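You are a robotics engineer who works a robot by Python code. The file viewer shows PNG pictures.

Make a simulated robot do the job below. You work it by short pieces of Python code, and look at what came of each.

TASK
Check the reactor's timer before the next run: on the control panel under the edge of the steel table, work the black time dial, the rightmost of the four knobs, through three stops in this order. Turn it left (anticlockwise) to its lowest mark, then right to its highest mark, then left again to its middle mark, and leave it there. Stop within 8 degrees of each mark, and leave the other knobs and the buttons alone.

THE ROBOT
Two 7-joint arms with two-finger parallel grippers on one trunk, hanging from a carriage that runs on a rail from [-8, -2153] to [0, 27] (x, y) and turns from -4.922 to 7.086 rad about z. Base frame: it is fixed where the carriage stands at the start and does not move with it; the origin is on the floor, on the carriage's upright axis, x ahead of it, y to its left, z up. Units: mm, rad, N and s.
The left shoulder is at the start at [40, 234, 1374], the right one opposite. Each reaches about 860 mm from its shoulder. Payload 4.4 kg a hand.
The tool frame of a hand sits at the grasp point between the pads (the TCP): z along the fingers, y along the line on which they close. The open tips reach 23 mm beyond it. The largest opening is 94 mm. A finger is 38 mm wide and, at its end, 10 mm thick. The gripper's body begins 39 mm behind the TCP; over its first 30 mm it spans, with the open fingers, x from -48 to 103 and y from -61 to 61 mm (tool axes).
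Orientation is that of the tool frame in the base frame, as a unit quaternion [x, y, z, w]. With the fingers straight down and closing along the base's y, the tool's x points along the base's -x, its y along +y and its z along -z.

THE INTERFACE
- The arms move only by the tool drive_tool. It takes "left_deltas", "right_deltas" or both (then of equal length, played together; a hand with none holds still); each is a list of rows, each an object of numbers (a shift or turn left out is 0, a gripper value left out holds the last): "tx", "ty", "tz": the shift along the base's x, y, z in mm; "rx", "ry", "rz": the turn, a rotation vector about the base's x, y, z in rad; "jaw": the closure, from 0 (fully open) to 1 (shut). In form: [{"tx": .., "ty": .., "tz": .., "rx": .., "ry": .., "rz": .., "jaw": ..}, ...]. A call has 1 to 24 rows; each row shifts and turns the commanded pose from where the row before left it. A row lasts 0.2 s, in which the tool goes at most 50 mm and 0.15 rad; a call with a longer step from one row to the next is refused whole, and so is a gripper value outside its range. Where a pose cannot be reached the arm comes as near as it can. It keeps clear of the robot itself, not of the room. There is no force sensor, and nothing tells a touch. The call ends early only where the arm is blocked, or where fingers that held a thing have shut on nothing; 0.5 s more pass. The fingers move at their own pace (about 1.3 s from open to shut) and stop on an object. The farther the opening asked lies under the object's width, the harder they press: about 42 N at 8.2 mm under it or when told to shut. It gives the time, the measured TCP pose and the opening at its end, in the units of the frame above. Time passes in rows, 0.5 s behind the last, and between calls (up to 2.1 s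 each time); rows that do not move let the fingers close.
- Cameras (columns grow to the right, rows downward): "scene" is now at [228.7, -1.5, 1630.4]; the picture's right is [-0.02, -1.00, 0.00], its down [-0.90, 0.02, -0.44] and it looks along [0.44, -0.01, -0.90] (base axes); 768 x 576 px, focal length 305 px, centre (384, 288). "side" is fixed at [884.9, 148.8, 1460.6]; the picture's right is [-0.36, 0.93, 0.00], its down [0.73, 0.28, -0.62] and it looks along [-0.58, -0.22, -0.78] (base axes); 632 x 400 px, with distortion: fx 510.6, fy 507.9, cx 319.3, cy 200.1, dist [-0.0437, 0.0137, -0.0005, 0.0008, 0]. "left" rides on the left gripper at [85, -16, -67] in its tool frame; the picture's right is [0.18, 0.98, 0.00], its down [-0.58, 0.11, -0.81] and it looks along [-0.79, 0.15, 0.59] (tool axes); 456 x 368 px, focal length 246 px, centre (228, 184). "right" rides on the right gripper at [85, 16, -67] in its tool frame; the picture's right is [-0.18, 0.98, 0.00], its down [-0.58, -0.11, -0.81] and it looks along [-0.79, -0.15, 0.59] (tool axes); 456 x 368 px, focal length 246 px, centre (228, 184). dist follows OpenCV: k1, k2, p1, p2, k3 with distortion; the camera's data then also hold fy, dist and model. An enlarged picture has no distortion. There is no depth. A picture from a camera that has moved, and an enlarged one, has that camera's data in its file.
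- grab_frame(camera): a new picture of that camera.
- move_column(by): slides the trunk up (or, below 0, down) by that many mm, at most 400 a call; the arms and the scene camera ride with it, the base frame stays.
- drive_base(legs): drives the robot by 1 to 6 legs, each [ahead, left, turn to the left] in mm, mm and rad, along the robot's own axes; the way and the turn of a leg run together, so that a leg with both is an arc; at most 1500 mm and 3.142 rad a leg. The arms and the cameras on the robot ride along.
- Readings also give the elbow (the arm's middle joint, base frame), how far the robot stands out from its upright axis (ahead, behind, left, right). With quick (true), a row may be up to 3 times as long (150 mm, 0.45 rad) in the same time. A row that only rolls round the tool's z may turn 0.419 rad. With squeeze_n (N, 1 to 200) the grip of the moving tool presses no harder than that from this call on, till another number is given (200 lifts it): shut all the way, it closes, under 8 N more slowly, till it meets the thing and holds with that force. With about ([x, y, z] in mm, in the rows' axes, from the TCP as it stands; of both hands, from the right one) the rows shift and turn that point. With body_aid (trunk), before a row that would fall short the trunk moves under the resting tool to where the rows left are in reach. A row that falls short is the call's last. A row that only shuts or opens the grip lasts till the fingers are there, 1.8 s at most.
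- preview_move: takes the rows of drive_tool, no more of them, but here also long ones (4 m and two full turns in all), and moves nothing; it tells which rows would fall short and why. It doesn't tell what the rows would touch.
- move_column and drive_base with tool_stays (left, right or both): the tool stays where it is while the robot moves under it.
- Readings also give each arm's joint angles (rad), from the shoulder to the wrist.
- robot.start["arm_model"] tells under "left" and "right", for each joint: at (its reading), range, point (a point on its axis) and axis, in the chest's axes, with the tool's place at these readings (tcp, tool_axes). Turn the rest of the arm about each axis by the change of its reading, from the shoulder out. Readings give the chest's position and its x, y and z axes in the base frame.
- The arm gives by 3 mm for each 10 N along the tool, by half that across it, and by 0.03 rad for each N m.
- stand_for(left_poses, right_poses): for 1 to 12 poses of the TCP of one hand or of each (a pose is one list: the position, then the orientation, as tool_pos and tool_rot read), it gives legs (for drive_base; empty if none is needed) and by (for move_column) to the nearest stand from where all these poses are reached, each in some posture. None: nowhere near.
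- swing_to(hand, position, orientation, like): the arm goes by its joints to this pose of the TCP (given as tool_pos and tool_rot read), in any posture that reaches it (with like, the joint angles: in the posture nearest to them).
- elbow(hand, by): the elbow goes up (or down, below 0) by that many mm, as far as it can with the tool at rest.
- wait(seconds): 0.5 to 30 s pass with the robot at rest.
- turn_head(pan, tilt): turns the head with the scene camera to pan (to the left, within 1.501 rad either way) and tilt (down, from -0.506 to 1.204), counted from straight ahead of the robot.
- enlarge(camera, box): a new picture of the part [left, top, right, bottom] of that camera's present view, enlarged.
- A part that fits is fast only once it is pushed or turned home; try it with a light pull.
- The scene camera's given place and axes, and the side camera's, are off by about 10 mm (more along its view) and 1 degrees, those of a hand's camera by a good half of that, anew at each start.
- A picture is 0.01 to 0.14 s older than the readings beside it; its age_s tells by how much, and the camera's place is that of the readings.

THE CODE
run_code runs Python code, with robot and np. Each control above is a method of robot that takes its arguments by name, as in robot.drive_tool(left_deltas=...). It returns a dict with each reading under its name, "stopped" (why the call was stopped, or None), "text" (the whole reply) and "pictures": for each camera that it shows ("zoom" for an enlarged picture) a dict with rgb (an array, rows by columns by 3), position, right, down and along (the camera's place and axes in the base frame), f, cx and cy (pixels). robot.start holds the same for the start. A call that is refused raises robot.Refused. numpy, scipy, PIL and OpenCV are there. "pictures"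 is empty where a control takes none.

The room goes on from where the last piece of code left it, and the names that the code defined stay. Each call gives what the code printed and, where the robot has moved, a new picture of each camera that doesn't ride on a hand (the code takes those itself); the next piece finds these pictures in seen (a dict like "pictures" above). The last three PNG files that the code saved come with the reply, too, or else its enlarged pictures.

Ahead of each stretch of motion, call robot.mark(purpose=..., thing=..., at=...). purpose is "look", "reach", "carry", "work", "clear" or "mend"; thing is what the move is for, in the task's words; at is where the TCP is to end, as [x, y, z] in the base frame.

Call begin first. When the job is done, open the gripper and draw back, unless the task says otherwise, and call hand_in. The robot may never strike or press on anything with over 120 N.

Request:
begin()

```text
The code runs in /workdir/runs/start0.
t: 0.0
left_tool_pos: [412.0, 177.5, 1048.2]
left_tool_rot: [0.0, 1.0, 0.001, 0.0]
left_finger_gap: 93.7
left_joint angles: [0.6, 0.641, -0.864, 2.082, 0.911, -1.892, 1.052]
left_elbow: [237.1, 440.2, 1130.3]
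right_tool_pos: [549.4, -191.8, 1033.7]
right_tool_rot: [0.0, 1.0, 0.0, 0.0]
right_finger_gap: 94.1
right_joint angles: [0.702, 0.419, -0.693, 1.567, 0.75, -1.873, 0.656]
right_elbow: [284.1, -370.4, 1123.9]
trunk travel left (down, up): [-511.0, 259.0]
robot x, y, heading: [-0.2, 1.6, 0.002]
stands out: [603.0, 94.0, 520.0, 451.0]
chest position: [-0.9, 0.4, 1374.1]
chest axes: [[1.0, 0.0, 0.0], [0.0, 1.0, 0.0], [0.0, 0.0, 1.0]]
head pan, tilt: [-0.021, 1.115]
at 0 s; pictures: scene, side
```

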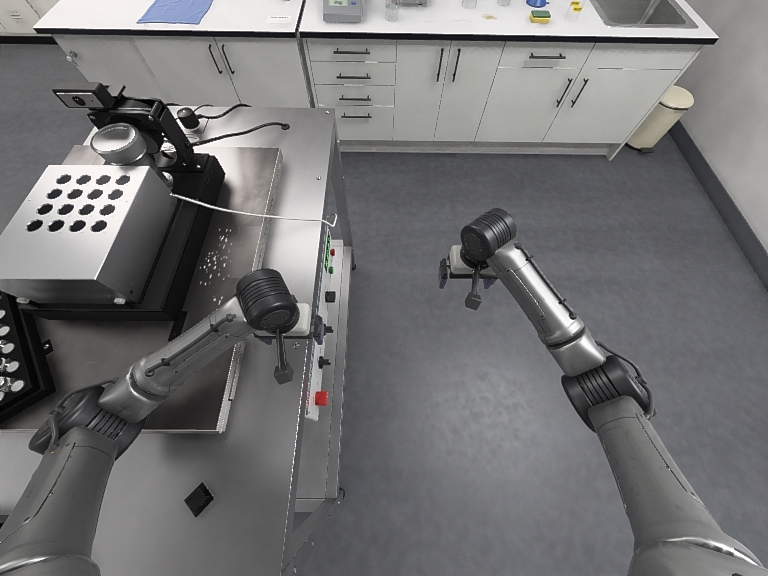

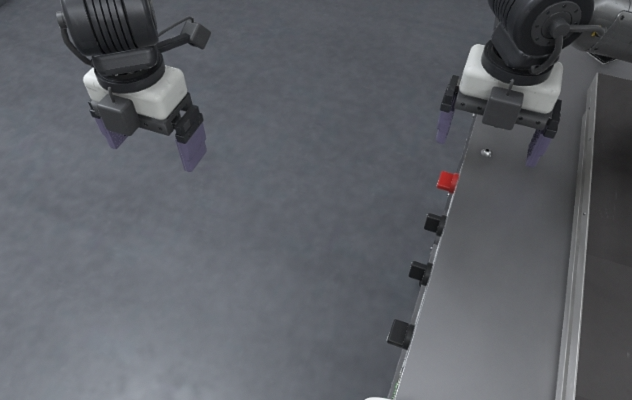

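```python
from PIL import Image
import json
print(robot.start.keys())
print(json.dumps(robot.start["arm_model"],default=str))
for k,v in robot.start["pictures"].items():
    print(k,{a:b for a,b in v.items() if a!='rgb'})
z1=robot.enlarge(camera="scene",box=[250,210,410,430])
z2=robot.enlarge(camera="side",box=[340,150,520,400])
print(z1['text']); 
```

```text
dict_keys(['stopped', 'text', 't', 'left_tool_pos', 'left_tool_rot', 'left_finger_gap', 'left_joint angles', 'left_elbow', 'right_tool_pos', 'right_tool_rot', 'right_finger_gap', 'right_joint angles', 'right_elbow', 'trunk travel left (down, up)', 'robot x, y, heading', 'stands out', 'chest position', 'chest axes', 'head pan, tilt', 'pictures', 'arm_model'])
{"left": {"at": [0.5997, 0.64106, -0.86341, 2.08148, 0.91141, -1.89246, 1.05191], "range": [[-1.15192, 2.96706], [-0.40143, 2.56563], [-2.56563, 2.56563], [0.03491, 2.51327], [-2.86234, 2.86234], [-2.00713, 2.00713], [-3.00197, 3.00197]], "point": [[40.0, 161.4, 0.0], [40.0, 234.3, 0.0], [90.8, 301.5, -74.3], [234.2, 439.3, -248.0], [307.7, 360.5, -233.3], [411.9, 178.1, -163.3], [411.9, 178.2, -218.3]], "axis": [[0.0, -1.0, 0.0], [0.8255, 0.0, 0.5644], [-0.4524, -0.598, 0.6616], [-0.408, -0.5209, -0.7498], [-0.4708, 0.8237, -0.316], [-0.8682, -0.4962, 0.0001], [0.0002, -0.0001, 1.0]], "slides": [false, false, false, false, false, false, false], "tcp": [411.9, 178.2, -325.3], "tool_axes": [[-1.0, -0.0003, 0.0002], [-0.0003, 1.0, 0.0001], [-0.0002, 0.0001, -1.0]]}, "right": {"at": [0.70232, 0.41923, -0.69272, 1.56818, 0.75032, -1.87187, 0.65537], "range": [[-1.15192, 2.96706], [-0.40143, 2.56563], [-2.56563, 2.56563], [0.03491, 2.51327], [-2.86234, 2.86234], [-2.00713, 2.00713], [-3.00197, 3.00197]], "point": [[40.0, -161.4, 0.0], [40.0, -234.4, 0.0], [106.3, -280.1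, -78.3], [284.6, -368.6, -251.8], [381.8, -320.7, -242.7], [549.4, -191.8, -177.0], [549.4, -191.9, -232.0]], "axis": [[0.0, -1.0, 0.0], [-0.7634, 0.0, -0.646], [0.59, -0.4071, -0.6972], [0.2851, -0.7029, 0.6517], [0.757, 0.5822, 0.2967], [0.6095, -0.7928, 0.0007], [0.0005, -0.0005, -1.0]], "slides": [false, false, false, false, false, false, false], "tcp": [549.4, -191.9, -339.0], "tool_axes": [[-1.0, 0.0001, -0.0005], [0.0001, 1.0, -0.0005], [0.0005, -0.0005, -1.0]]}}
scene {'position': array([ 2.2870e+02, -1.5000e+00,  1.6304e+03]), 'right': array([-0.0218, -0.9998,  0.    ]), 'down': array([-0.8979,  0.0196, -0.4397]), 'along': array([ 0.4396, -0.0096, -0.8981]), 'f': 305.0, 'cx': 384.0, 'cy': 288.0, 'age_s': 0.027}
right {'position': array([ 465. , -176.5, 1101.1]), 'right': array([ 1.846e-01,  9.828e-01, -8.000e-04]), 'down': array([ 0.5813, -0.1085,  0.8065]), 'along': array([ 0.7925, -0.1493, -0.5913]), 'f': 245.9, 'cx': 228.0, 'cy': 184.0, 'age_s': 0.049}
left {'position': array([ 326.9,  162.2, 1115.5]), 'right': array([-0.1828,  0.9832, -0.    ]), 'down': array([0.581 , 0.1081, 0.8067]), 'along': array([ 0.7931,  0.1475, -0.591 ]), 'f': 245.9, 'cx': 228.0, 'cy': 184.0, 'age_s': 0.024}
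side {'position': array([ 884.9,  148.8, 1460.6]), 'right': array([-0.3552,  0.9348,  0.    ]), 'down': array([ 0.7328,  0.2785, -0.6208]), 'along': array([-0.5803, -0.2205, -0.784 ]), 'f': 510.6, 'cx': 319.3, 'cy': 200.1, 'fy': 507.9, 'dist': array([-0.0437,  0.0137, -0.0005,  0.0008,  0.    ]), 'model': 'radial', 'age_s': 0.085}
2.62 times; it has an f, cx and cy of its own
at 0 s; pictures: 002_zoom.png, 003_zoom.png
```

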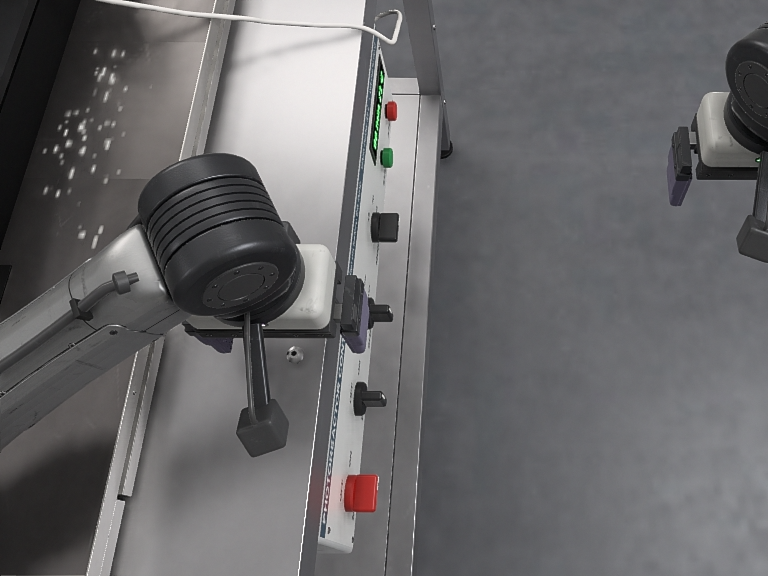

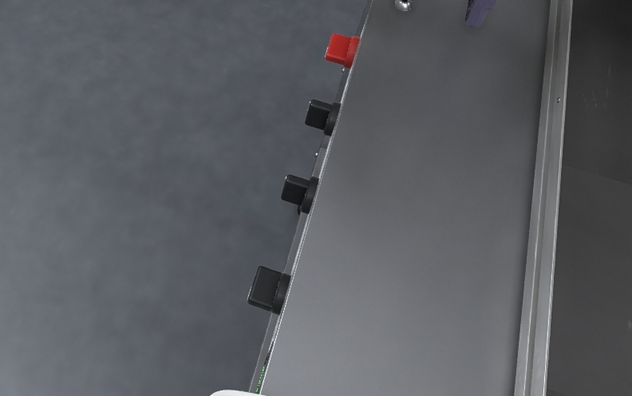

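```python
import cv2
from scipy.spatial.transform import Rotation as Rot
def ray(p,u,v):
    fy=p.get('fy',p['f'])
    if 'dist' in p:
        K=np.array([[p['f'],0,p['cx']],[0,fy,p['cy']],[0,0,1]])
        x,y=cv2.undistortPoints(np.array([[[u,v]]],float),K,np.array(p['dist']))[0,0]
    else:
        x=(u-p['cx'])/p['f']; y=(v-p['cy'])/fy
    d=np.array(p['along'])+x*np.array(p['right'])+y*np.array(p['down'])
    return np.array(p['position'],float),d/np.linalg.norm(d)
def tri(rays):
    A=np.zeros((3,3));b=np.zeros(3)
    for o,d in rays:
        M=np.eye(3)-np.outer(d,d);A+=M;b+=M@o
    X=np.linalg.solve(A,b)
    return X,[np.linalg.norm(np.cross(X-o,d)) for o,d in rays]
def proj(p,X):
    d=np.array(X,float)-p['position']
    z=d@p['along']
    return np.array([p['cx']+p['f']*(d@p['right'])/z,p['cy']+p.get('fy',p['f'])*(d@p['down'])/z])
Z1=z1['pictures']['zoom'];Z2=z2['pictures']['zoom']
for n,a,b in [('red',(376,493),(328,46)),('k2',(385,399),(307,113)),('k3',(391,313),(283,187)),('time',(397,226),(252,283)),('screw',(294,354),(402,4))]:
    print(n,tri([ray(Z1,*a),ray(Z2,*b)]))
a=robot.enlarge(camera="scene",box=[310,275,358,311])
b=robot.enlarge(camera="side",box=[360,305,440,360])
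r=robot.grab_frame(camera="right");l=robot.grab_frame(camera="left")
Image.fromarray(np.hstack([l['pictures']['left']['rgb'],r['pictures']['right']['rgb']])).save('h.png')
Image.fromarray(a['pictures']['zoom']['rgb']).save('a.png')
Image.fromarray(b['pictures']['zoom']['rgb']).save('b.png')
```

```text
red (array([317.51492366, 137.37995798, 839.91292558]), [np.float64(0.8950956076421148), np.float64(0.8950956076421306)])
k2 (array([405.73663585, 135.79830581, 835.74920968]), [np.float64(2.1820337122108193), np.float64(2.1820337122108286)])
k3 (array([494.50415971, 134.67100376, 835.86254296]), [np.float64(2.383708234931722), np.float64(2.3837082349317718)])
time (array([593.52449325, 133.48282113, 836.25766559]), [np.float64(2.65256685706991), np.float64(2.6525668570698455)])
screw (array([ 405.45509967,  182.90198081, 1004.84167552]), [np.float64(3.274249223569462), np.float64(3.274249223569512)])
at 0 s; pictures: h.png, a.png, b.png
```

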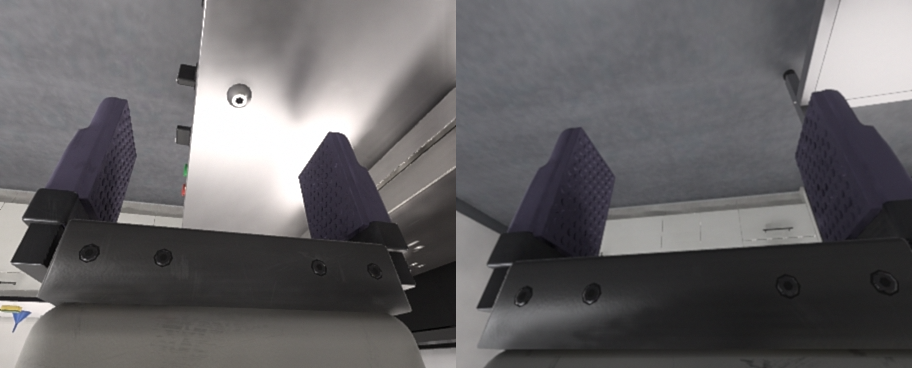

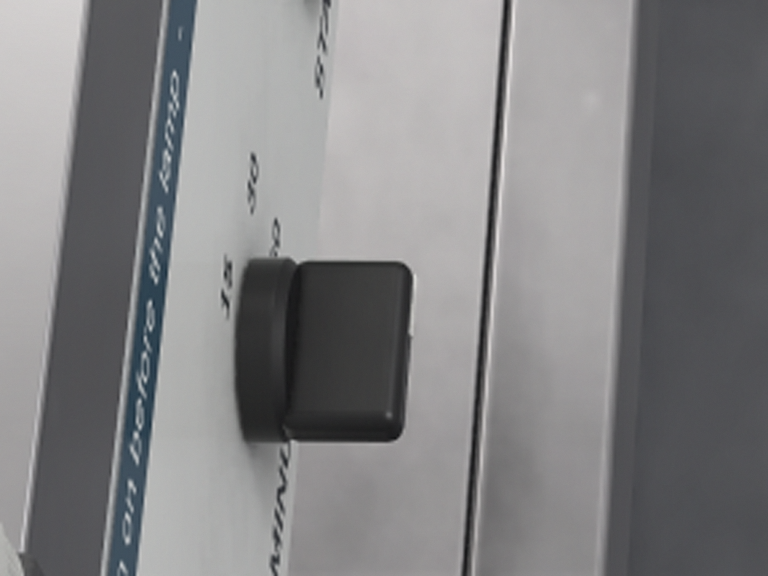

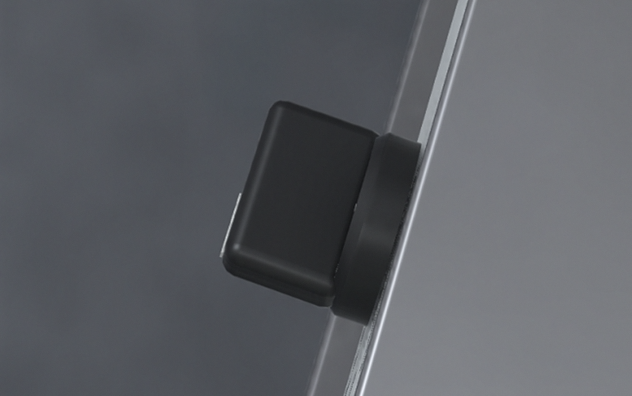

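```python
L0=l['pictures']['left'];S0=robot.start['pictures']['scene'];D0=robot.start['pictures']['side']
print('screw',tri([ray(Z1,294,354),ray(D0,487,153),ray(L0,239,98)]))
def Rtool(a,s=1):
    # a: clockwise turn as seen facing the panel (+y) == +ry ; s=+1: tool x = -base x
    R=np.array([[-s,0,0],[0,0,1],[0,s,0]],float)
    return Rot.from_rotvec([0,a,0])*Rot.from_matrix(R)
for s in (1,-1):
    print(np.linalg.det(Rtool(0,s).as_matrix()), Rtool(0,s).as_matrix().round(2))
    poses=[[593,132,836]+list(Rtool(a,s).as_quat()) for a in (-1.0,0,1.0)]+[[593,50,836]+list(Rtool(0,s).as_quat())]
    print(s,'R',robot.stand_for(right_poses=poses)['text'])
    print(s,'L',robot.stand_for(left_poses=poses)['text'])
```

```text
screw (array([ 404.23658955,  183.42918107, 1002.45990881]), [np.float64(3.8554016228641665), np.float64(4.574001527315121), np.float64(2.0429602952348036)])
1.0000000000000007 [[-1.  0.  0.]
 [ 0.  0.  1.]
 [ 0.  1.  0.]]
1 R legs: [[-0.3, -78.6, 0.0], [0.0, 0.0, 0.262]]
by: -500.0
1 L legs: [[-0.3, -78.6, 0.0], [0.0, 0.0, -0.262]]
by: -400.0
1.0000000000000007 [[ 1.  0.  0.]
 [ 0.  0.  1.]
 [ 0. -1.  0.]]
-1 R legs: [[-0.3, -78.6, 0.0], [0.0, 0.0, 0.262]]
by: -500.0
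-1 L legs: [[-0.3, -78.6, 0.0], [0.0, 0.0, -0.262]]
by: -400.0
at 0 s; pictures: scene, side
```

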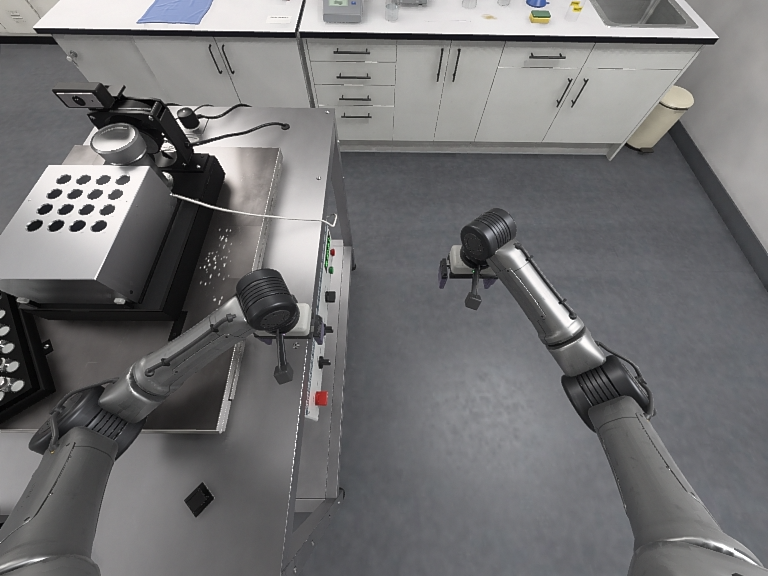

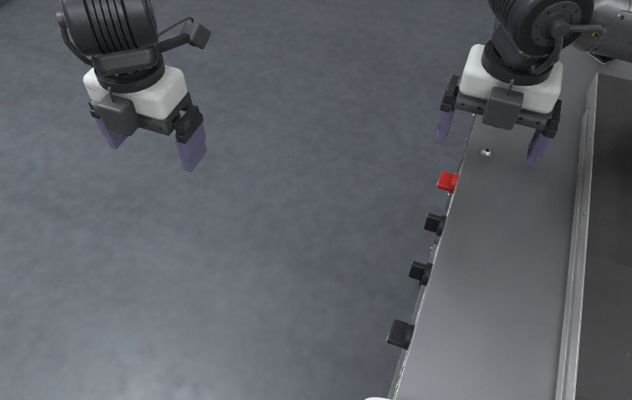

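```python
def onplane(p,u,v,ax,val):
    o,d=ray(p,u,v); return o+d*(val-o[ax])/d[ax]
for uv in [(296,470),(330,130),(285,560)]: print(onplane(S0,*uv,2,1000))
for uv in [(400,385),(470,135)]: print(onplane(D0,*uv,2,1000))
AM=robot.start['arm_model']
def fk(hand,q):
    m=AM[hand];R=np.eye(3);t=np.zeros(3);pts=[]
    for i in range(7):
        p=np.array(m['point'][i]);a=np.array(m['axis'][i]);a=a/np.linalg.norm(a)
        pts.append(R@p+t)
        Ri=Rot.from_rotvec(a*(q[i]-m['at'][i])).as_matrix()
        t=t+R@(p-Ri@p);R=R@Ri
    return R@np.array(m['tcp'])+t,R@np.array(m['tool_axes']).T,pts
from scipy.optimize import least_squares
def ik(hand,P,Rm,q0):
    rg=np.array(AM[hand]['range'])
    def f(q):
        p,R,_=fk(hand,q)
        return np.r_[(p-P),300*Rot.from_matrix(R@Rm.T).as_rotvec(),2*(q-q0)]
    s=least_squares(f,np.clip(q0,rg[:,0]+1e-3,rg[:,1]-1e-3),bounds=(rg[:,0],rg[:,1]))
    return s.x,np.linalg.norm(s.fun[:6])
for by,dz in [(-420,-250),(-420,-320),(-450,-350)]:
    C=np.array([0,by,1374+dz]);q=np.array(AM['left']['at'])
    p0=fk('left',q)[0]+C;p1=np.array([593,50,836])
    for s in np.linspace(0,1,10):
        q,e=ik('left',p0+(p1-p0)*s-C,(Rot.from_rotvec([s*np.pi/2,0,0])*Rot.from_quat([0,1,0,0])).as_matrix(),q)
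    print(by,dz,p0.round(),q.round(2),round(e,1),(fk('left',q)[2][3]+C).round())
    for a in (0,-1.1,0,1.1):
        q,e=ik('left',np.array([593,132,836])-C,Rtool(a).as_matrix(),q)
        print('   ',a,q.round(2),round(e,1),(fk('left',q)[2][3]+C).round())
```

```text
[ 179.86075491  156.34066616 1000.        ]
[1083.18953675  146.39468495 1000.        ]
[  55.70059631  160.91175547 1000.        ]
[ 717.28081609  162.56210891 1000.        ]
[ 374.85233172  162.24646305 1000.        ]
-420 -250 [ 412. -242.  799.] [ 1.38  0.56 -2.18  1.11  0.56 -1.97  0.78] 0.0 [ 362.   -9. 1043.]
    0 [ 1.37  0.64 -2.21  1.01  0.52 -1.8   0.75] 0.0 [ 346.   18. 1044.]
    -1.1 [ 1.28  0.68 -1.99  1.01  0.34 -1.84  1.76] 0.0 [ 332.   29. 1024.]
    0 [ 1.37  0.64 -2.21  1.01  0.51 -1.8   0.74] 0.0 [ 345.   19. 1043.]
    1.1 [ 1.44  0.59 -2.4   1.01  0.67 -1.75 -0.28] 0.0 [ 357.    5. 1060.]
-420 -320 [ 412. -242.  729.] [ 1.6   0.58 -2.36  1.28  0.71 -2.    0.81] 0.0 [3.660e+02 1.000e+00 1.043e+03]
    0 [ 1.61  0.67 -2.41  1.2   0.65 -1.83  0.76] 0.0 [ 347.   31. 1043.]
    -1.1 [ 1.51  0.74 -2.18  1.2   0.46 -1.9   1.75] 0.0 [ 333.   47. 1018.]
    0 [ 1.6   0.67 -2.4   1.2   0.64 -1.84  0.75] 0.0 [ 346.   32. 1042.]
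    1.1 [ 1.67  0.61 -2.57  1.2   0.78 -1.78 -0.27] 0.0 [ 358.   15. 1059.]
-450 -350 [ 412. -272.  699.] [ 1.65  0.66 -2.33  1.31  0.64 -1.98  0.73] 0.0 [ 351.   -5. 1028.]
    0 [ 1.65  0.74 -2.38  1.2   0.58 -1.81  0.68] 0.0 [ 332.   21. 1026.]
    -1.1 [ 1.55  0.8  -2.14  1.2   0.4  -1.86  1.68] 0.0 [ 318.   36. 1001.]
    0 [ 1.65  0.74 -2.37  1.2   0.57 -1.81  0.68] 0.0 [ 331.   22. 1025.]
    1.1 [ 1.73  0.67 -2.57  1.2   0.73 -1.75 -0.34] 0.0 [ 344.    4. 1045.]
at 0 s; pictures: none, as the robot has not moved
```

```python
for by,dz in [(-500,-300),(-520,-350),(-550,-380),(-580,-400)]:
    C=np.array([0,by,1374+dz]);q=np.array(AM['left']['at'])
    p0=fk('left',q)[0]+C;p1=np.array([593,50,836]);mn=0
    for s in np.linspace(0,1,10):
        q,e=ik('left',p0+(p1-p0)*s-C,(Rot.from_rotvec([s*np.pi/2,0,0])*Rot.from_quat([0,1,0,0])).as_matrix(),q);mn=min(mn,q[5])
    print(by,dz,p0.round(),q.round(2),round(e,1),(fk('left',q)[2][3]+C).round(),mn)
    for a in (0,-1.1,0,1.1):
        q,e=ik('left',np.array([593,132,836])-C,Rtool(a).as_matrix(),q)
        print('   ',a,q.round(2),round(e,1),(fk('left',q)[2][3]+C).round())
```

```text
-500 -300 [ 412. -322.  749.] [ 1.41  0.74 -2.05  1.15  0.37 -1.9   0.63] 0.0 [ 329.  -34. 1013.] -2.0071299999999996
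    0 [ 1.39  0.79 -2.07  0.99  0.35 -1.69  0.59] 0.0 [ 316.  -19. 1010.]
    -1.1 [ 1.3   0.82 -1.85  0.99  0.19 -1.72  1.61] 0.0 [305. -13. 990.]
    0 [ 1.39  0.79 -2.07  0.99  0.35 -1.69  0.59] 0.0 [ 316.  -19. 1009.]
    1.1 [ 1.48  0.75 -2.28  0.99  0.5  -1.66 -0.43] 0.0 [ 328.  -28. 1027.]
-520 -350 [ 412. -342.  699.] [ 1.54  0.8  -2.12  1.23  0.39 -1.89  0.57] 0.0 [320. -36. 998.] -2.0071299999999996
    0 [ 1.52  0.85 -2.13  1.05  0.36 -1.68  0.54] 0.0 [307. -22. 994.]
    -1.1 [ 1.41  0.88 -1.91  1.05  0.22 -1.71  1.55] 0.0 [296. -16. 973.]
    0 [ 1.52  0.85 -2.13  1.05  0.36 -1.68  0.54] 0.0 [307. -23. 994.]
    1.1 [ 1.61  0.8  -2.35  1.05  0.52 -1.64 -0.48] 0.0 [ 318.  -33. 1013.]
-550 -380 [ 412. -372.  669.] [ 1.57  0.86 -2.08  1.22  0.34 -1.85  0.5 ] 0.0 [306. -50. 979.] -2.0071299999999996
    0 [ 1.55  0.89 -2.09  1.02  0.32 -1.63  0.46] 0.0 [296. -42. 973.]
    -1.1 [ 1.44  0.92 -1.87  1.02  0.18 -1.65  1.48] 0.0 [288. -36. 953.]
    0 [ 1.55  0.89 -2.1   1.02  0.32 -1.63  0.46] 0.0 [296. -42. 973.]
    1.1 [ 1.64  0.85 -2.32  1.02  0.47 -1.59 -0.56] 0.0 [307. -51. 992.]
-580 -400 [ 412. -402.  649.] [ 1.57  0.91 -2.01  1.19  0.27 -1.8   0.42] 0.0 [293. -69. 960.] -2.0071299999999996
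    0 [ 1.54  0.92 -2.01  0.95  0.26 -1.56  0.39] 0.0 [289. -65. 952.]
    -1.1 [ 1.44  0.94 -1.8   0.95  0.13 -1.57  1.42] 0.0 [283. -62. 934.]
    0 [ 1.54  0.92 -2.01  0.95  0.26 -1.55  0.39] 0.0 [289. -65. 952.]
    1.1 [ 1.63  0.88 -2.23  0.95  0.4  -1.53 -0.64] 0.0 [298. -72. 970.]
at 0 s; pictures: none, as the robot has not moved
```

```python
robot.mark(purpose="reach",thing="black time dial",at=[412,-322,748])
r=robot.drive_base(legs=[[-2.8,-500,0]]);print(r['text'])
if r['stopped'] is None and r['left_elbow'][1]<0:
    r=robot.move_column(by=-300);print(r['text'])
    robot.mark(purpose="look",thing="black time dial",at=r['left_tool_pos'])
    r=robot.turn_head(pan=0.85,tilt=0.65);print(r['text'])
```

```text
t: 3.2
left_tool_pos: [410.0, -312.7, 1048.4]
left_tool_rot: [0.001, 1.0, 0.001, 0.0]
left_finger_gap: 93.7
left_joint angles: [0.6, 0.641, -0.864, 2.082, 0.911, -1.892, 1.052]
left_elbow: [230.1, -46.8, 1126.3]
right_tool_pos: [547.1, -681.4, 1034.3]
right_tool_rot: [0.0, 1.0, 0.0, 0.0]
right_finger_gap: 94.1
right_joint angles: [0.702, 0.419, -0.693, 1.567, 0.75, -1.873, 0.656]
right_elbow: [281.2, -858.4, 1124.0]
trunk travel left (down, up): [-511.0, 259.0]
robot x, y, heading: [-4.3, -488.1, -0.006]
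stands out: [603.0, 94.0, 520.0, 451.0]
chest position: [-2.7, -490.0, 1372.9]
chest axes: [[1.0, -0.0016, -0.0003], [0.0016, 1.0, -0.0001], [0.0003, 0.0001, 1.0]]
head pan, tilt: [-0.021, 1.115]
t: 7.3
left_tool_pos: [409.5, -312.2, 750.5]
left_tool_rot: [0.001, 1.0, 0.001, 0.001]
left_finger_gap: 93.7
left_joint angles: [0.6, 0.641, -0.86, 2.086, 0.913, -1.897, 1.054]
left_elbow: [233.0, -54.1, 826.4]
right_tool_pos: [547.5, -682.6, 736.6]
right_tool_rot: [0.0, 1.0, 0.0, 0.001]
right_finger_gap: 94.1
right_joint angles: [0.703, 0.419, -0.689, 1.571, 0.75, -1.876, 0.656]
right_elbow: [282.9, -861.5, 821.2]
trunk travel left (down, up): [-211.0, 559.0]
robot x, y, heading: [-4.3, -488.5, -0.006]
stands out: [603.0, 94.0, 520.0, 451.0]
chest position: [-1.7, -490.0, 1072.8]
chest axes: [[1.0, -0.0015, -0.0001], [0.0015, 1.0, 0.0], [0.0001, 0.0, 1.0]]
head pan, tilt: [-0.021, 1.115]
t: 8.9
left_tool_pos: [411.6, -312.4, 748.9]
left_tool_rot: [0.001, 1.0, 0.001, 0.0]
left_finger_gap: 93.7
left_joint angles: [0.599, 0.641, -0.862, 2.082, 0.911, -1.894, 1.051]
left_elbow: [233.0, -54.1, 826.4]
right_tool_pos: [546.5, -682.1, 735.1]
right_tool_rot: [0.0, 1.0, 0.0, 0.0]
right_finger_gap: 94.1
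right_joint angles: [0.702, 0.419, -0.691, 1.569, 0.749, -1.874, 0.654]
right_elbow: [282.9, -861.5, 821.2]
trunk travel left (down, up): [-211.0, 559.0]
robot x, y, heading: [-4.3, -488.5, -0.006]
stands out: [603.0, 94.0, 520.0, 451.0]
chest position: [-1.7, -490.0, 1073.2]
chest axes: [[1.0, -0.0015, 0.0], [0.0015, 1.0, 0.0], [0.0, 0.0, 1.0]]
head pan, tilt: [0.85, 0.651]
at 9 s; pictures: scene, side
```

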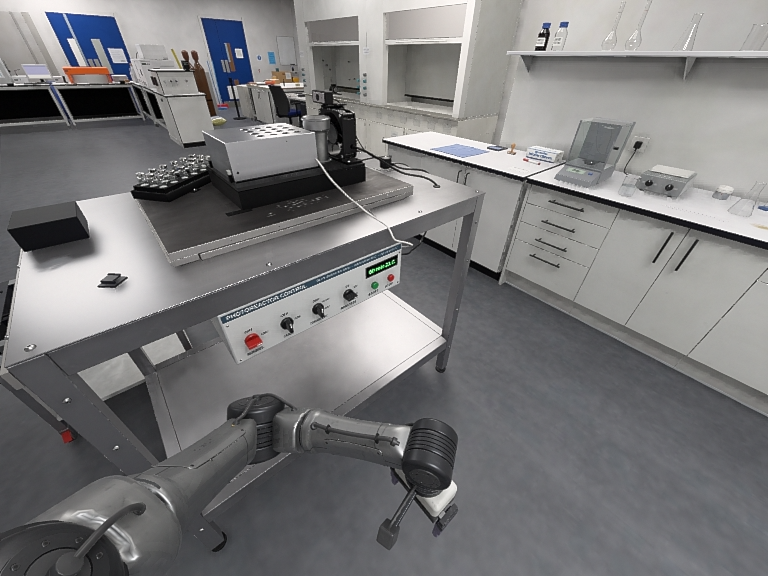

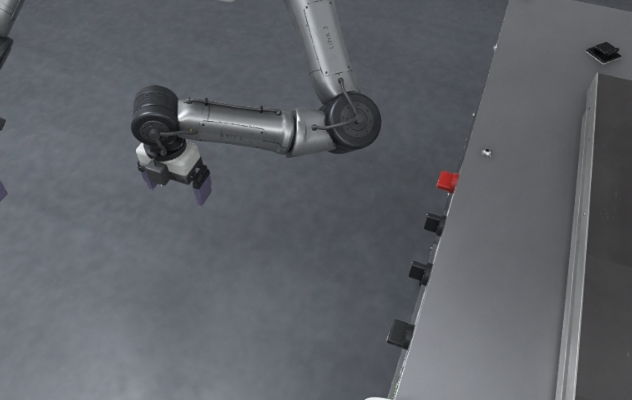

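```python
S1=seen['scene']
P1=robot.enlarge(camera="scene",box=[210,225,410,375])['pictures']['zoom']
K1=robot.enlarge(camera="scene",box=[322,274,378,316])['pictures']['zoom']
print({a:b for a,b in K1.items() if a!='rgb'})
```

```text
{'position': array([ 223.2, -416.6, 1370. ]), 'right': array([ 0.7499, -0.6615,  0.    ]), 'down': array([-0.4008, -0.4544, -0.7956]), 'along': array([ 0.5263,  0.5966, -0.6059]), 'f': 4183.2, 'cx': 850.3, 'cy': 192.0, 'age_s': 0.022}
at 9 s; pictures: 017_zoom.png, 018_zoom.png
```

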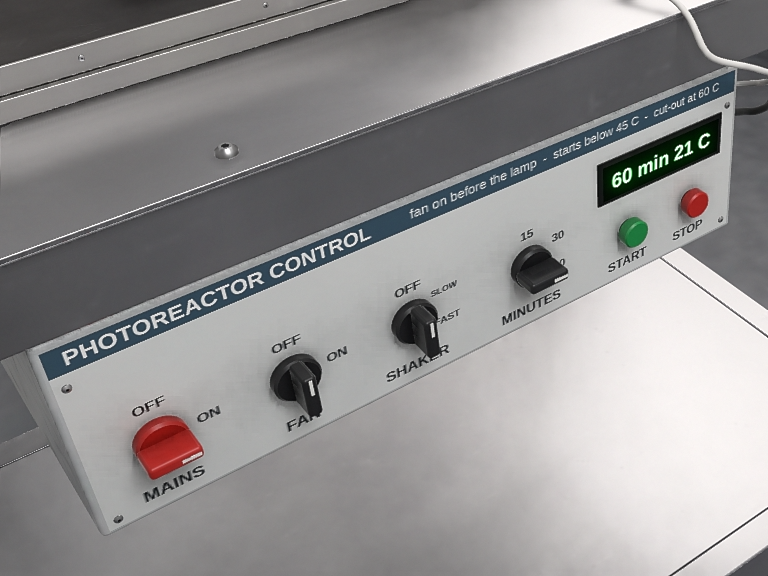

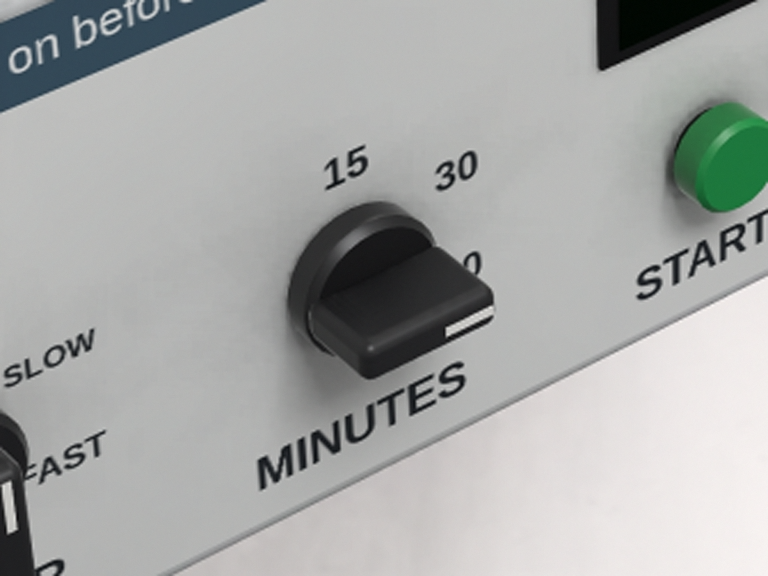

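```python
import glob
print(sorted(glob.glob('*.png')))
B=robot.enlarge(camera="side",box=[360,305,440,360])['pictures']['zoom']
A=dict(Z1); s=768/48; A['f']=305*s;A['cx']=(384-310)*s;A['cy']=(288-275)*s; A['rgb']=np.array(Image.open('a.png'))
print('ptr in',tri([ray(A,410,334),ray(B,240,194),ray(K1,446,332)]),tri([ray(A,410,334),ray(K1,446,332)]))
print('ptr out',tri([ray(A,413,268),ray(B,221,256),ray(K1,493,311)]),tri([ray(A,413,268),ray(K1,493,311)]))
print('15',tri([ray(A,227,286),ray(K1,346,167)]))
print('30',tri([ray(A,253,183),ray(K1,456,171)]))
print('screwTL',tri([ray(Z1,329,530),ray(P1,67,388)]))
def rectify(p,y,x0,x1,z0,z1,s):
    xs=np.arange(x0,x1,1/s);zs=np.arange(z1,z0,-1/s)
    X,Z=np.meshgrid(xs,zs);D=np.stack([X,np.full_like(X,y),Z],-1)-p['position']
    w=D@p['along'];u=p['cx']+p['f']*(D@p['right'])/w;v=p['cy']+p.get('fy',p['f'])*(D@p['down'])/w
    return cv2.remap(p['rgb'],u.astype('f4')-.5,v.astype('f4')-.5,cv2.INTER_CUBIC)
Image.fromarray(rectify(P1,170,260,830,760,940,2)).save('p.png')
Image.fromarray(rectify(K1,170,535,665,780,900,7)).save('k.png')
```

```text
['a.png', 'b.png', 'h.png']
ptr in (array([596.22837291, 132.35090085, 833.33138049]), [np.float64(2.8698517923239955), np.float64(4.141680977578549), np.float64(1.424905174223673)]) (array([595.82510491, 129.25479951, 834.98385004]), [np.float64(0.09447246152749948), np.float64(0.09447246152766021)])
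ptr out (array([608.81391199, 132.44609786, 832.68725675]), [np.float64(3.0359652197269704), np.float64(4.138139932396677), np.float64(1.3082453336769382)]) (array([608.75332215, 129.66875403, 833.77562499]), [np.float64(0.7890510797273359), np.float64(0.7890510797273449)])
15 (array([593.34035452, 157.01148763, 862.19228923]), [np.float64(0.08555065972600466), np.float64(0.08555065972616673)])
30 (array([620.01759243, 156.58182174, 848.26389214]), [np.float64(0.12075873326864082), np.float64(0.12075873326861336)])
screwTL (array([282.51958613, 162.82681553, 905.40649727]), [np.float64(0.8979577244586151), np.float64(0.8979577244585392)])
at 9 s; pictures: p.png, k.png
```

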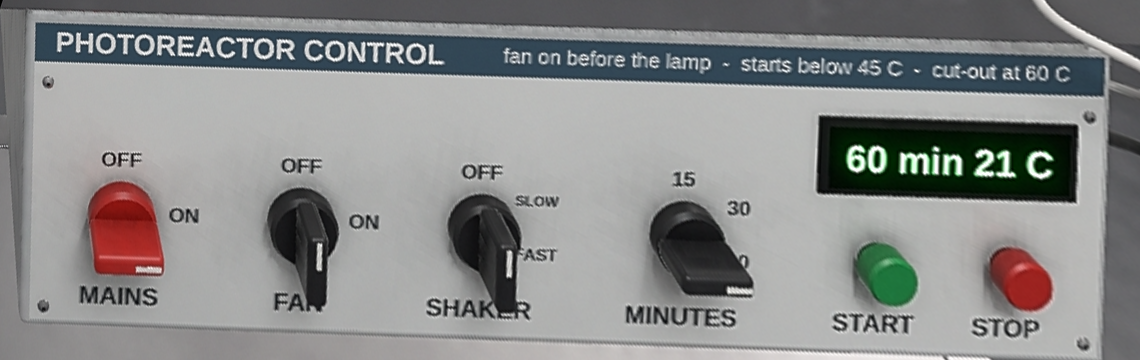

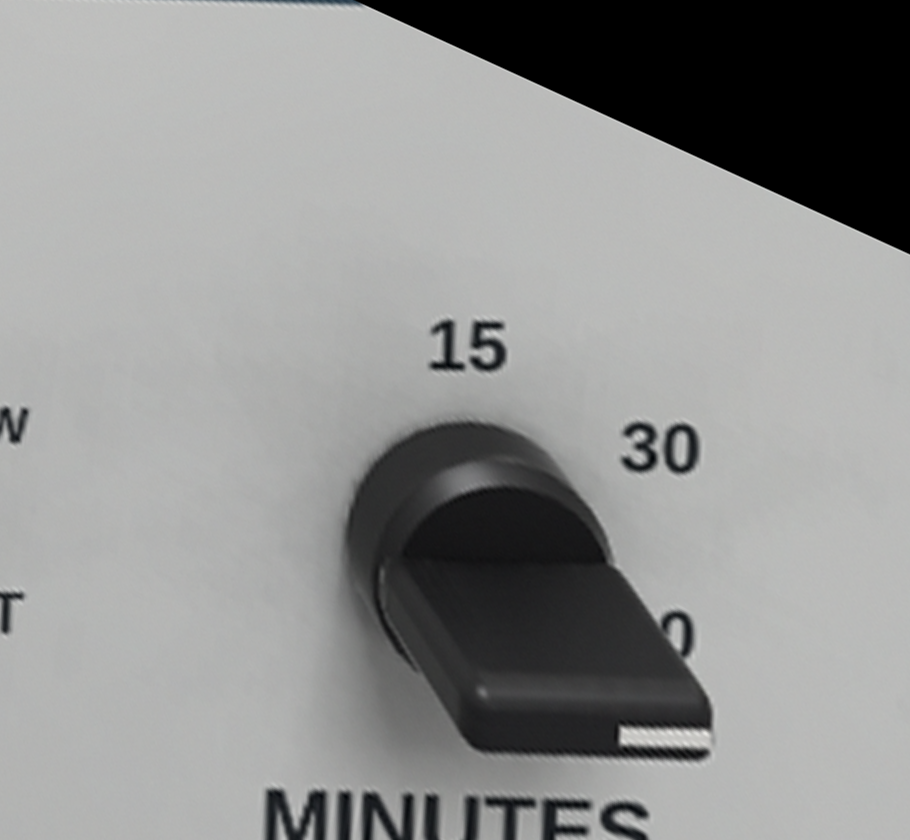

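```python
def rows_to(p0,R0,p1,R1,n,jaw=None,sp=None,sr=None):
    rv=(R1*R0.inv()).as_rotvec();d=np.array(p1,float)-np.array(p0,float)
    w=np.ones(n)
    if n>=4: w[0]=w[-1]=0.5
    w/=w.sum()
    wp=w if sp is None else np.array(sp)/np.sum(sp); wr=w if sr is None else np.array(sr)/np.sum(sr)
    out=[]
    for i in range(n):
        row=dict(zip(['tx','ty','tz','rx','ry','rz'],map(float,np.r_[d*wp[i],rv*wr[i]])))
        if jaw is not None: row['jaw']=jaw
        out.append(row)
    return out
cur=r
rows=rows_to(cur['left_tool_pos'],Rot.from_quat(cur['left_tool_rot']),[593,75,835],Rtool(0),14,jaw=0.6)
print(robot.preview_move(left_deltas=rows)['text'])
print(robot.preview_move(left_deltas=rows+[{'ty':50},{'ry':-1.6},{'ry':2.15},{'ry':-1.05}])['text'])
```

```text
every row is in reach
every row is in reach
at 9 s; pictures: scene, side
```

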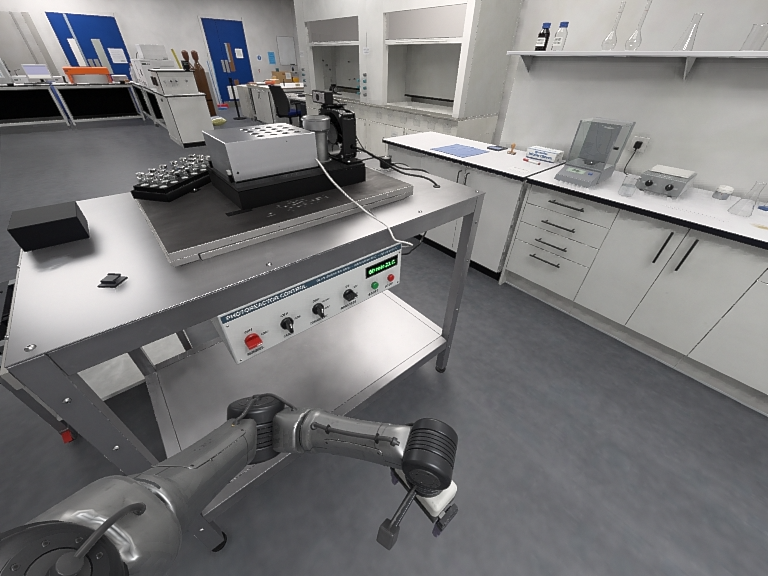

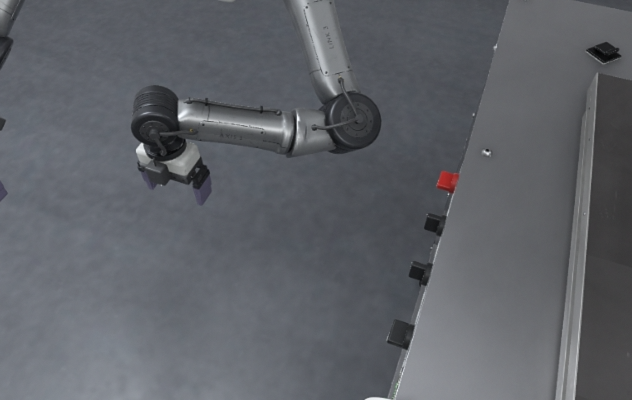

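```python
robot.mark(purpose="reach",thing="black time dial",at=[593,75,835])
cur=robot.drive_tool(left_deltas=rows);print(cur['text'])
H1=robot.grab_frame(camera="left")['pictures']['left']
print({a:b for a,b in H1.items() if a!='rgb'})
Image.fromarray(H1['rgb']).resize((912,736),Image.BICUBIC).save('h1.png')
H1z=robot.enlarge(camera="left",box=[130,0,330,160])['pictures']['zoom']
Image.fromarray(H1z['rgb']).resize((H1z['rgb'].shape[1]*2,H1z['rgb'].shape[0]*2),Image.BICUBIC).save('h1z.png')
B1=robot.enlarge(camera="side",box=[300,270,440,360])['pictures']['zoom']
Image.fromarray(B1['rgb']).resize((B1['rgb'].shape[1]*2,B1['rgb'].shape[0]*2),Image.BICUBIC).save('b1.png')
```

```text
t: 12.2
left_tool_pos: [592.5, 74.6, 836.0]
left_tool_rot: [-0.001, 0.708, 0.706, -0.001]
left_finger_gap: 37.1
left_joint angles: [1.454, 0.73, -2.155, 1.121, 0.447, -1.845, 0.663]
left_elbow: [330.5, -29.8, 1019.9]
right_tool_pos: [546.5, -682.2, 735.0]
right_tool_rot: [0.0, 1.0, 0.0, 0.0]
right_finger_gap: 94.1
right_joint angles: [0.702, 0.419, -0.691, 1.567, 0.749, -1.873, 0.654]
right_elbow: [282.9, -861.5, 821.2]
left joints allow a turn about the tool's z of: [3.84, -2.793]
trunk travel left (down, up): [-211.0, 559.0]
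robot x, y, heading: [-4.3, -488.5, -0.006]
stands out: [649.0, 94.0, 589.0, 451.0]
chest position: [-2.4, -490.8, 1073.6]
chest axes: [[1.0, -0.0015, 0.0], [0.0015, 1.0, -0.0001], [0.0, 0.0001, 1.0]]
head pan, tilt: [0.85, 0.651]
{'position': array([506.8,   7.5, 821.3]), 'right': array([-0.1841,  0.0027,  0.9829]), 'down': array([ 0.5841, -0.8039,  0.1115]), 'along': array([0.7905, 0.5948, 0.1464]), 'f': 245.9, 'cx': 228.0, 'cy': 184.0, 'age_s': 0.055}
at 12 s; pictures: scene, side, h1.png, h1z.png, b1.png
```

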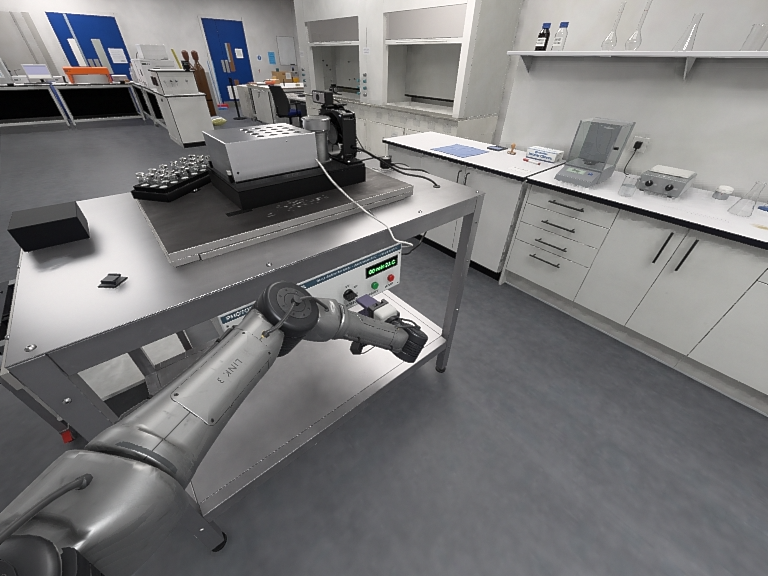

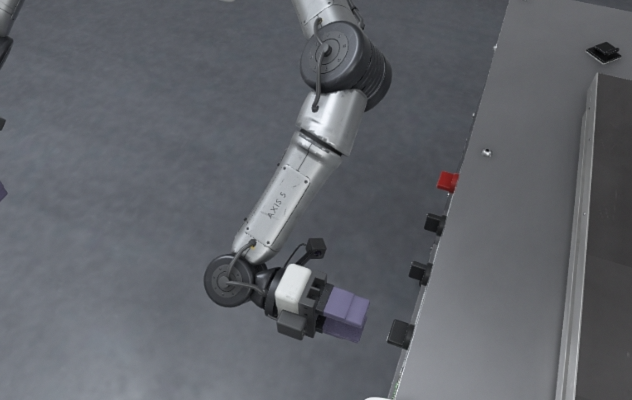

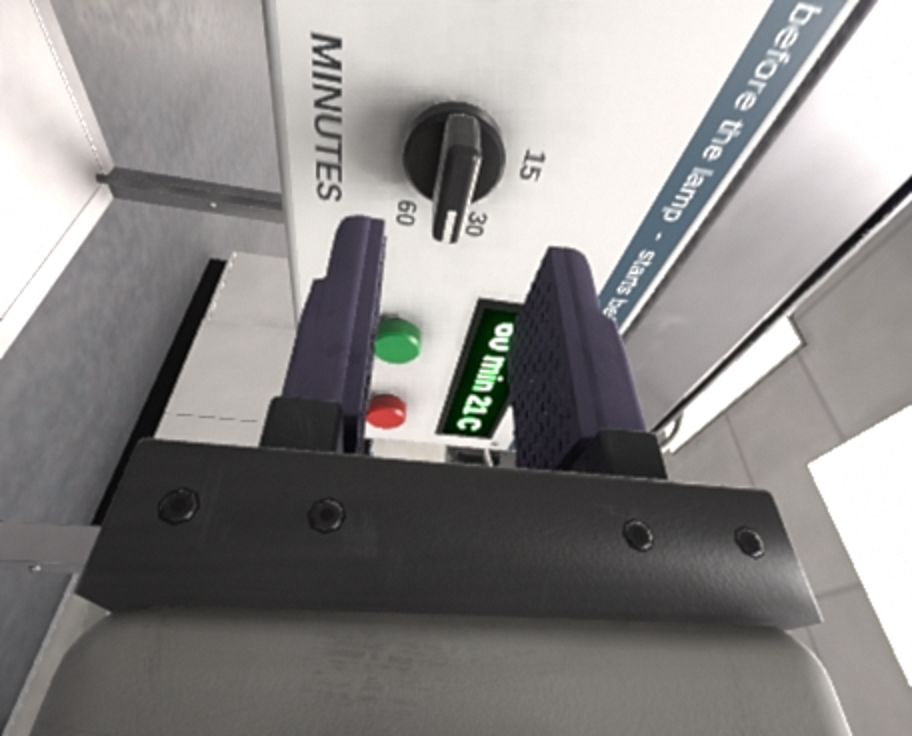

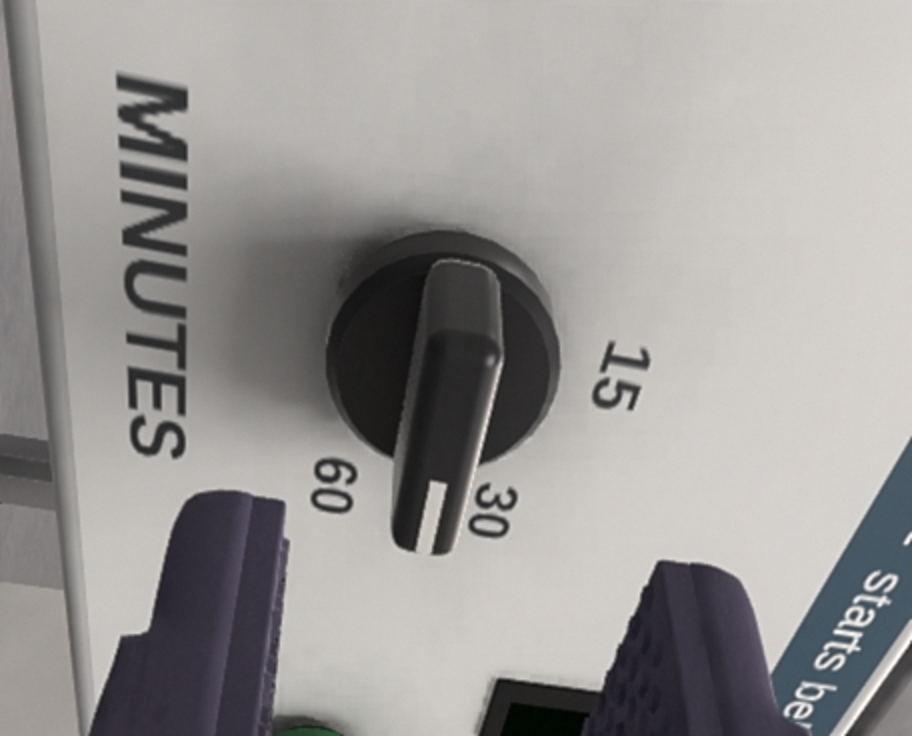

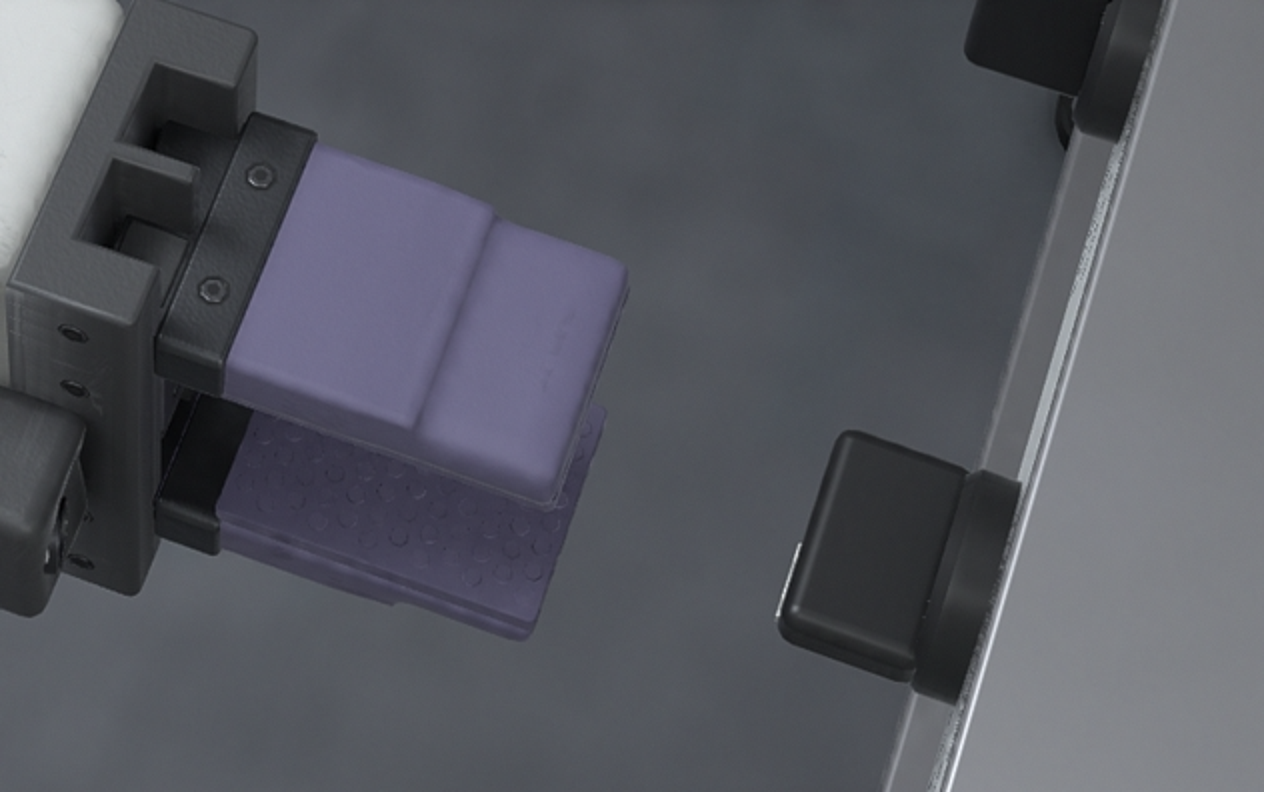

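```python
K2=robot.enlarge(camera="scene",box=[332,277,388,319])['pictures']['zoom']
T=np.array(cur['left_tool_pos']);RT=Rot.from_quat(cur['left_tool_rot'])
g=cur['left_finger_gap']/2
def draw(p,pts,s,name):
    im=cv2.resize(p['rgb'],None,fx=s,fy=s,interpolation=cv2.INTER_CUBIC)
    for X in pts:
        u=proj(p,X)*s;cv2.drawMarker(im,(int(u[0]),int(u[1])),(255,255,0),cv2.MARKER_CROSS,12,1)
    Image.fromarray(im).save(name)
pts=[T+RT.apply([x,y,z]) for z in (23,0,-20) for y in (g,-g) for x in (19,-19)]
for X in pts[:4]: print(X.round(1),(proj(B1,X)*2).round(),(proj(H1z,X)*2).round(),proj(K2,X).round())
draw(K2,pts,1.5,'k2.png');draw(B1,pts,2,'b1.png')
H1m=robot.enlarge(camera="left",box=[110,90,350,284])['pictures']['zoom']
H1m2=dict(H1m);H1m2['rgb']=(255*(H1m['rgb']/255.)**0.6).astype('u1')
draw(H1m2,pts,2.5,'h1m.png')
```

```text
[573.4  97.6 854.5] [606. 277.] [655. 538.] [310. 341.]
[611.4  97.7 854.5] [529. 498.] [555. 778.] [464. 259.]
[573.4  97.5 817.4] [588. 386.] [278. 480.] [321. 486.]
[611.4  97.6 817.4] [513. 601.] [258. 742.] [471. 402.]
at 12 s; pictures: k2.png, b1.png, h1m.png
```

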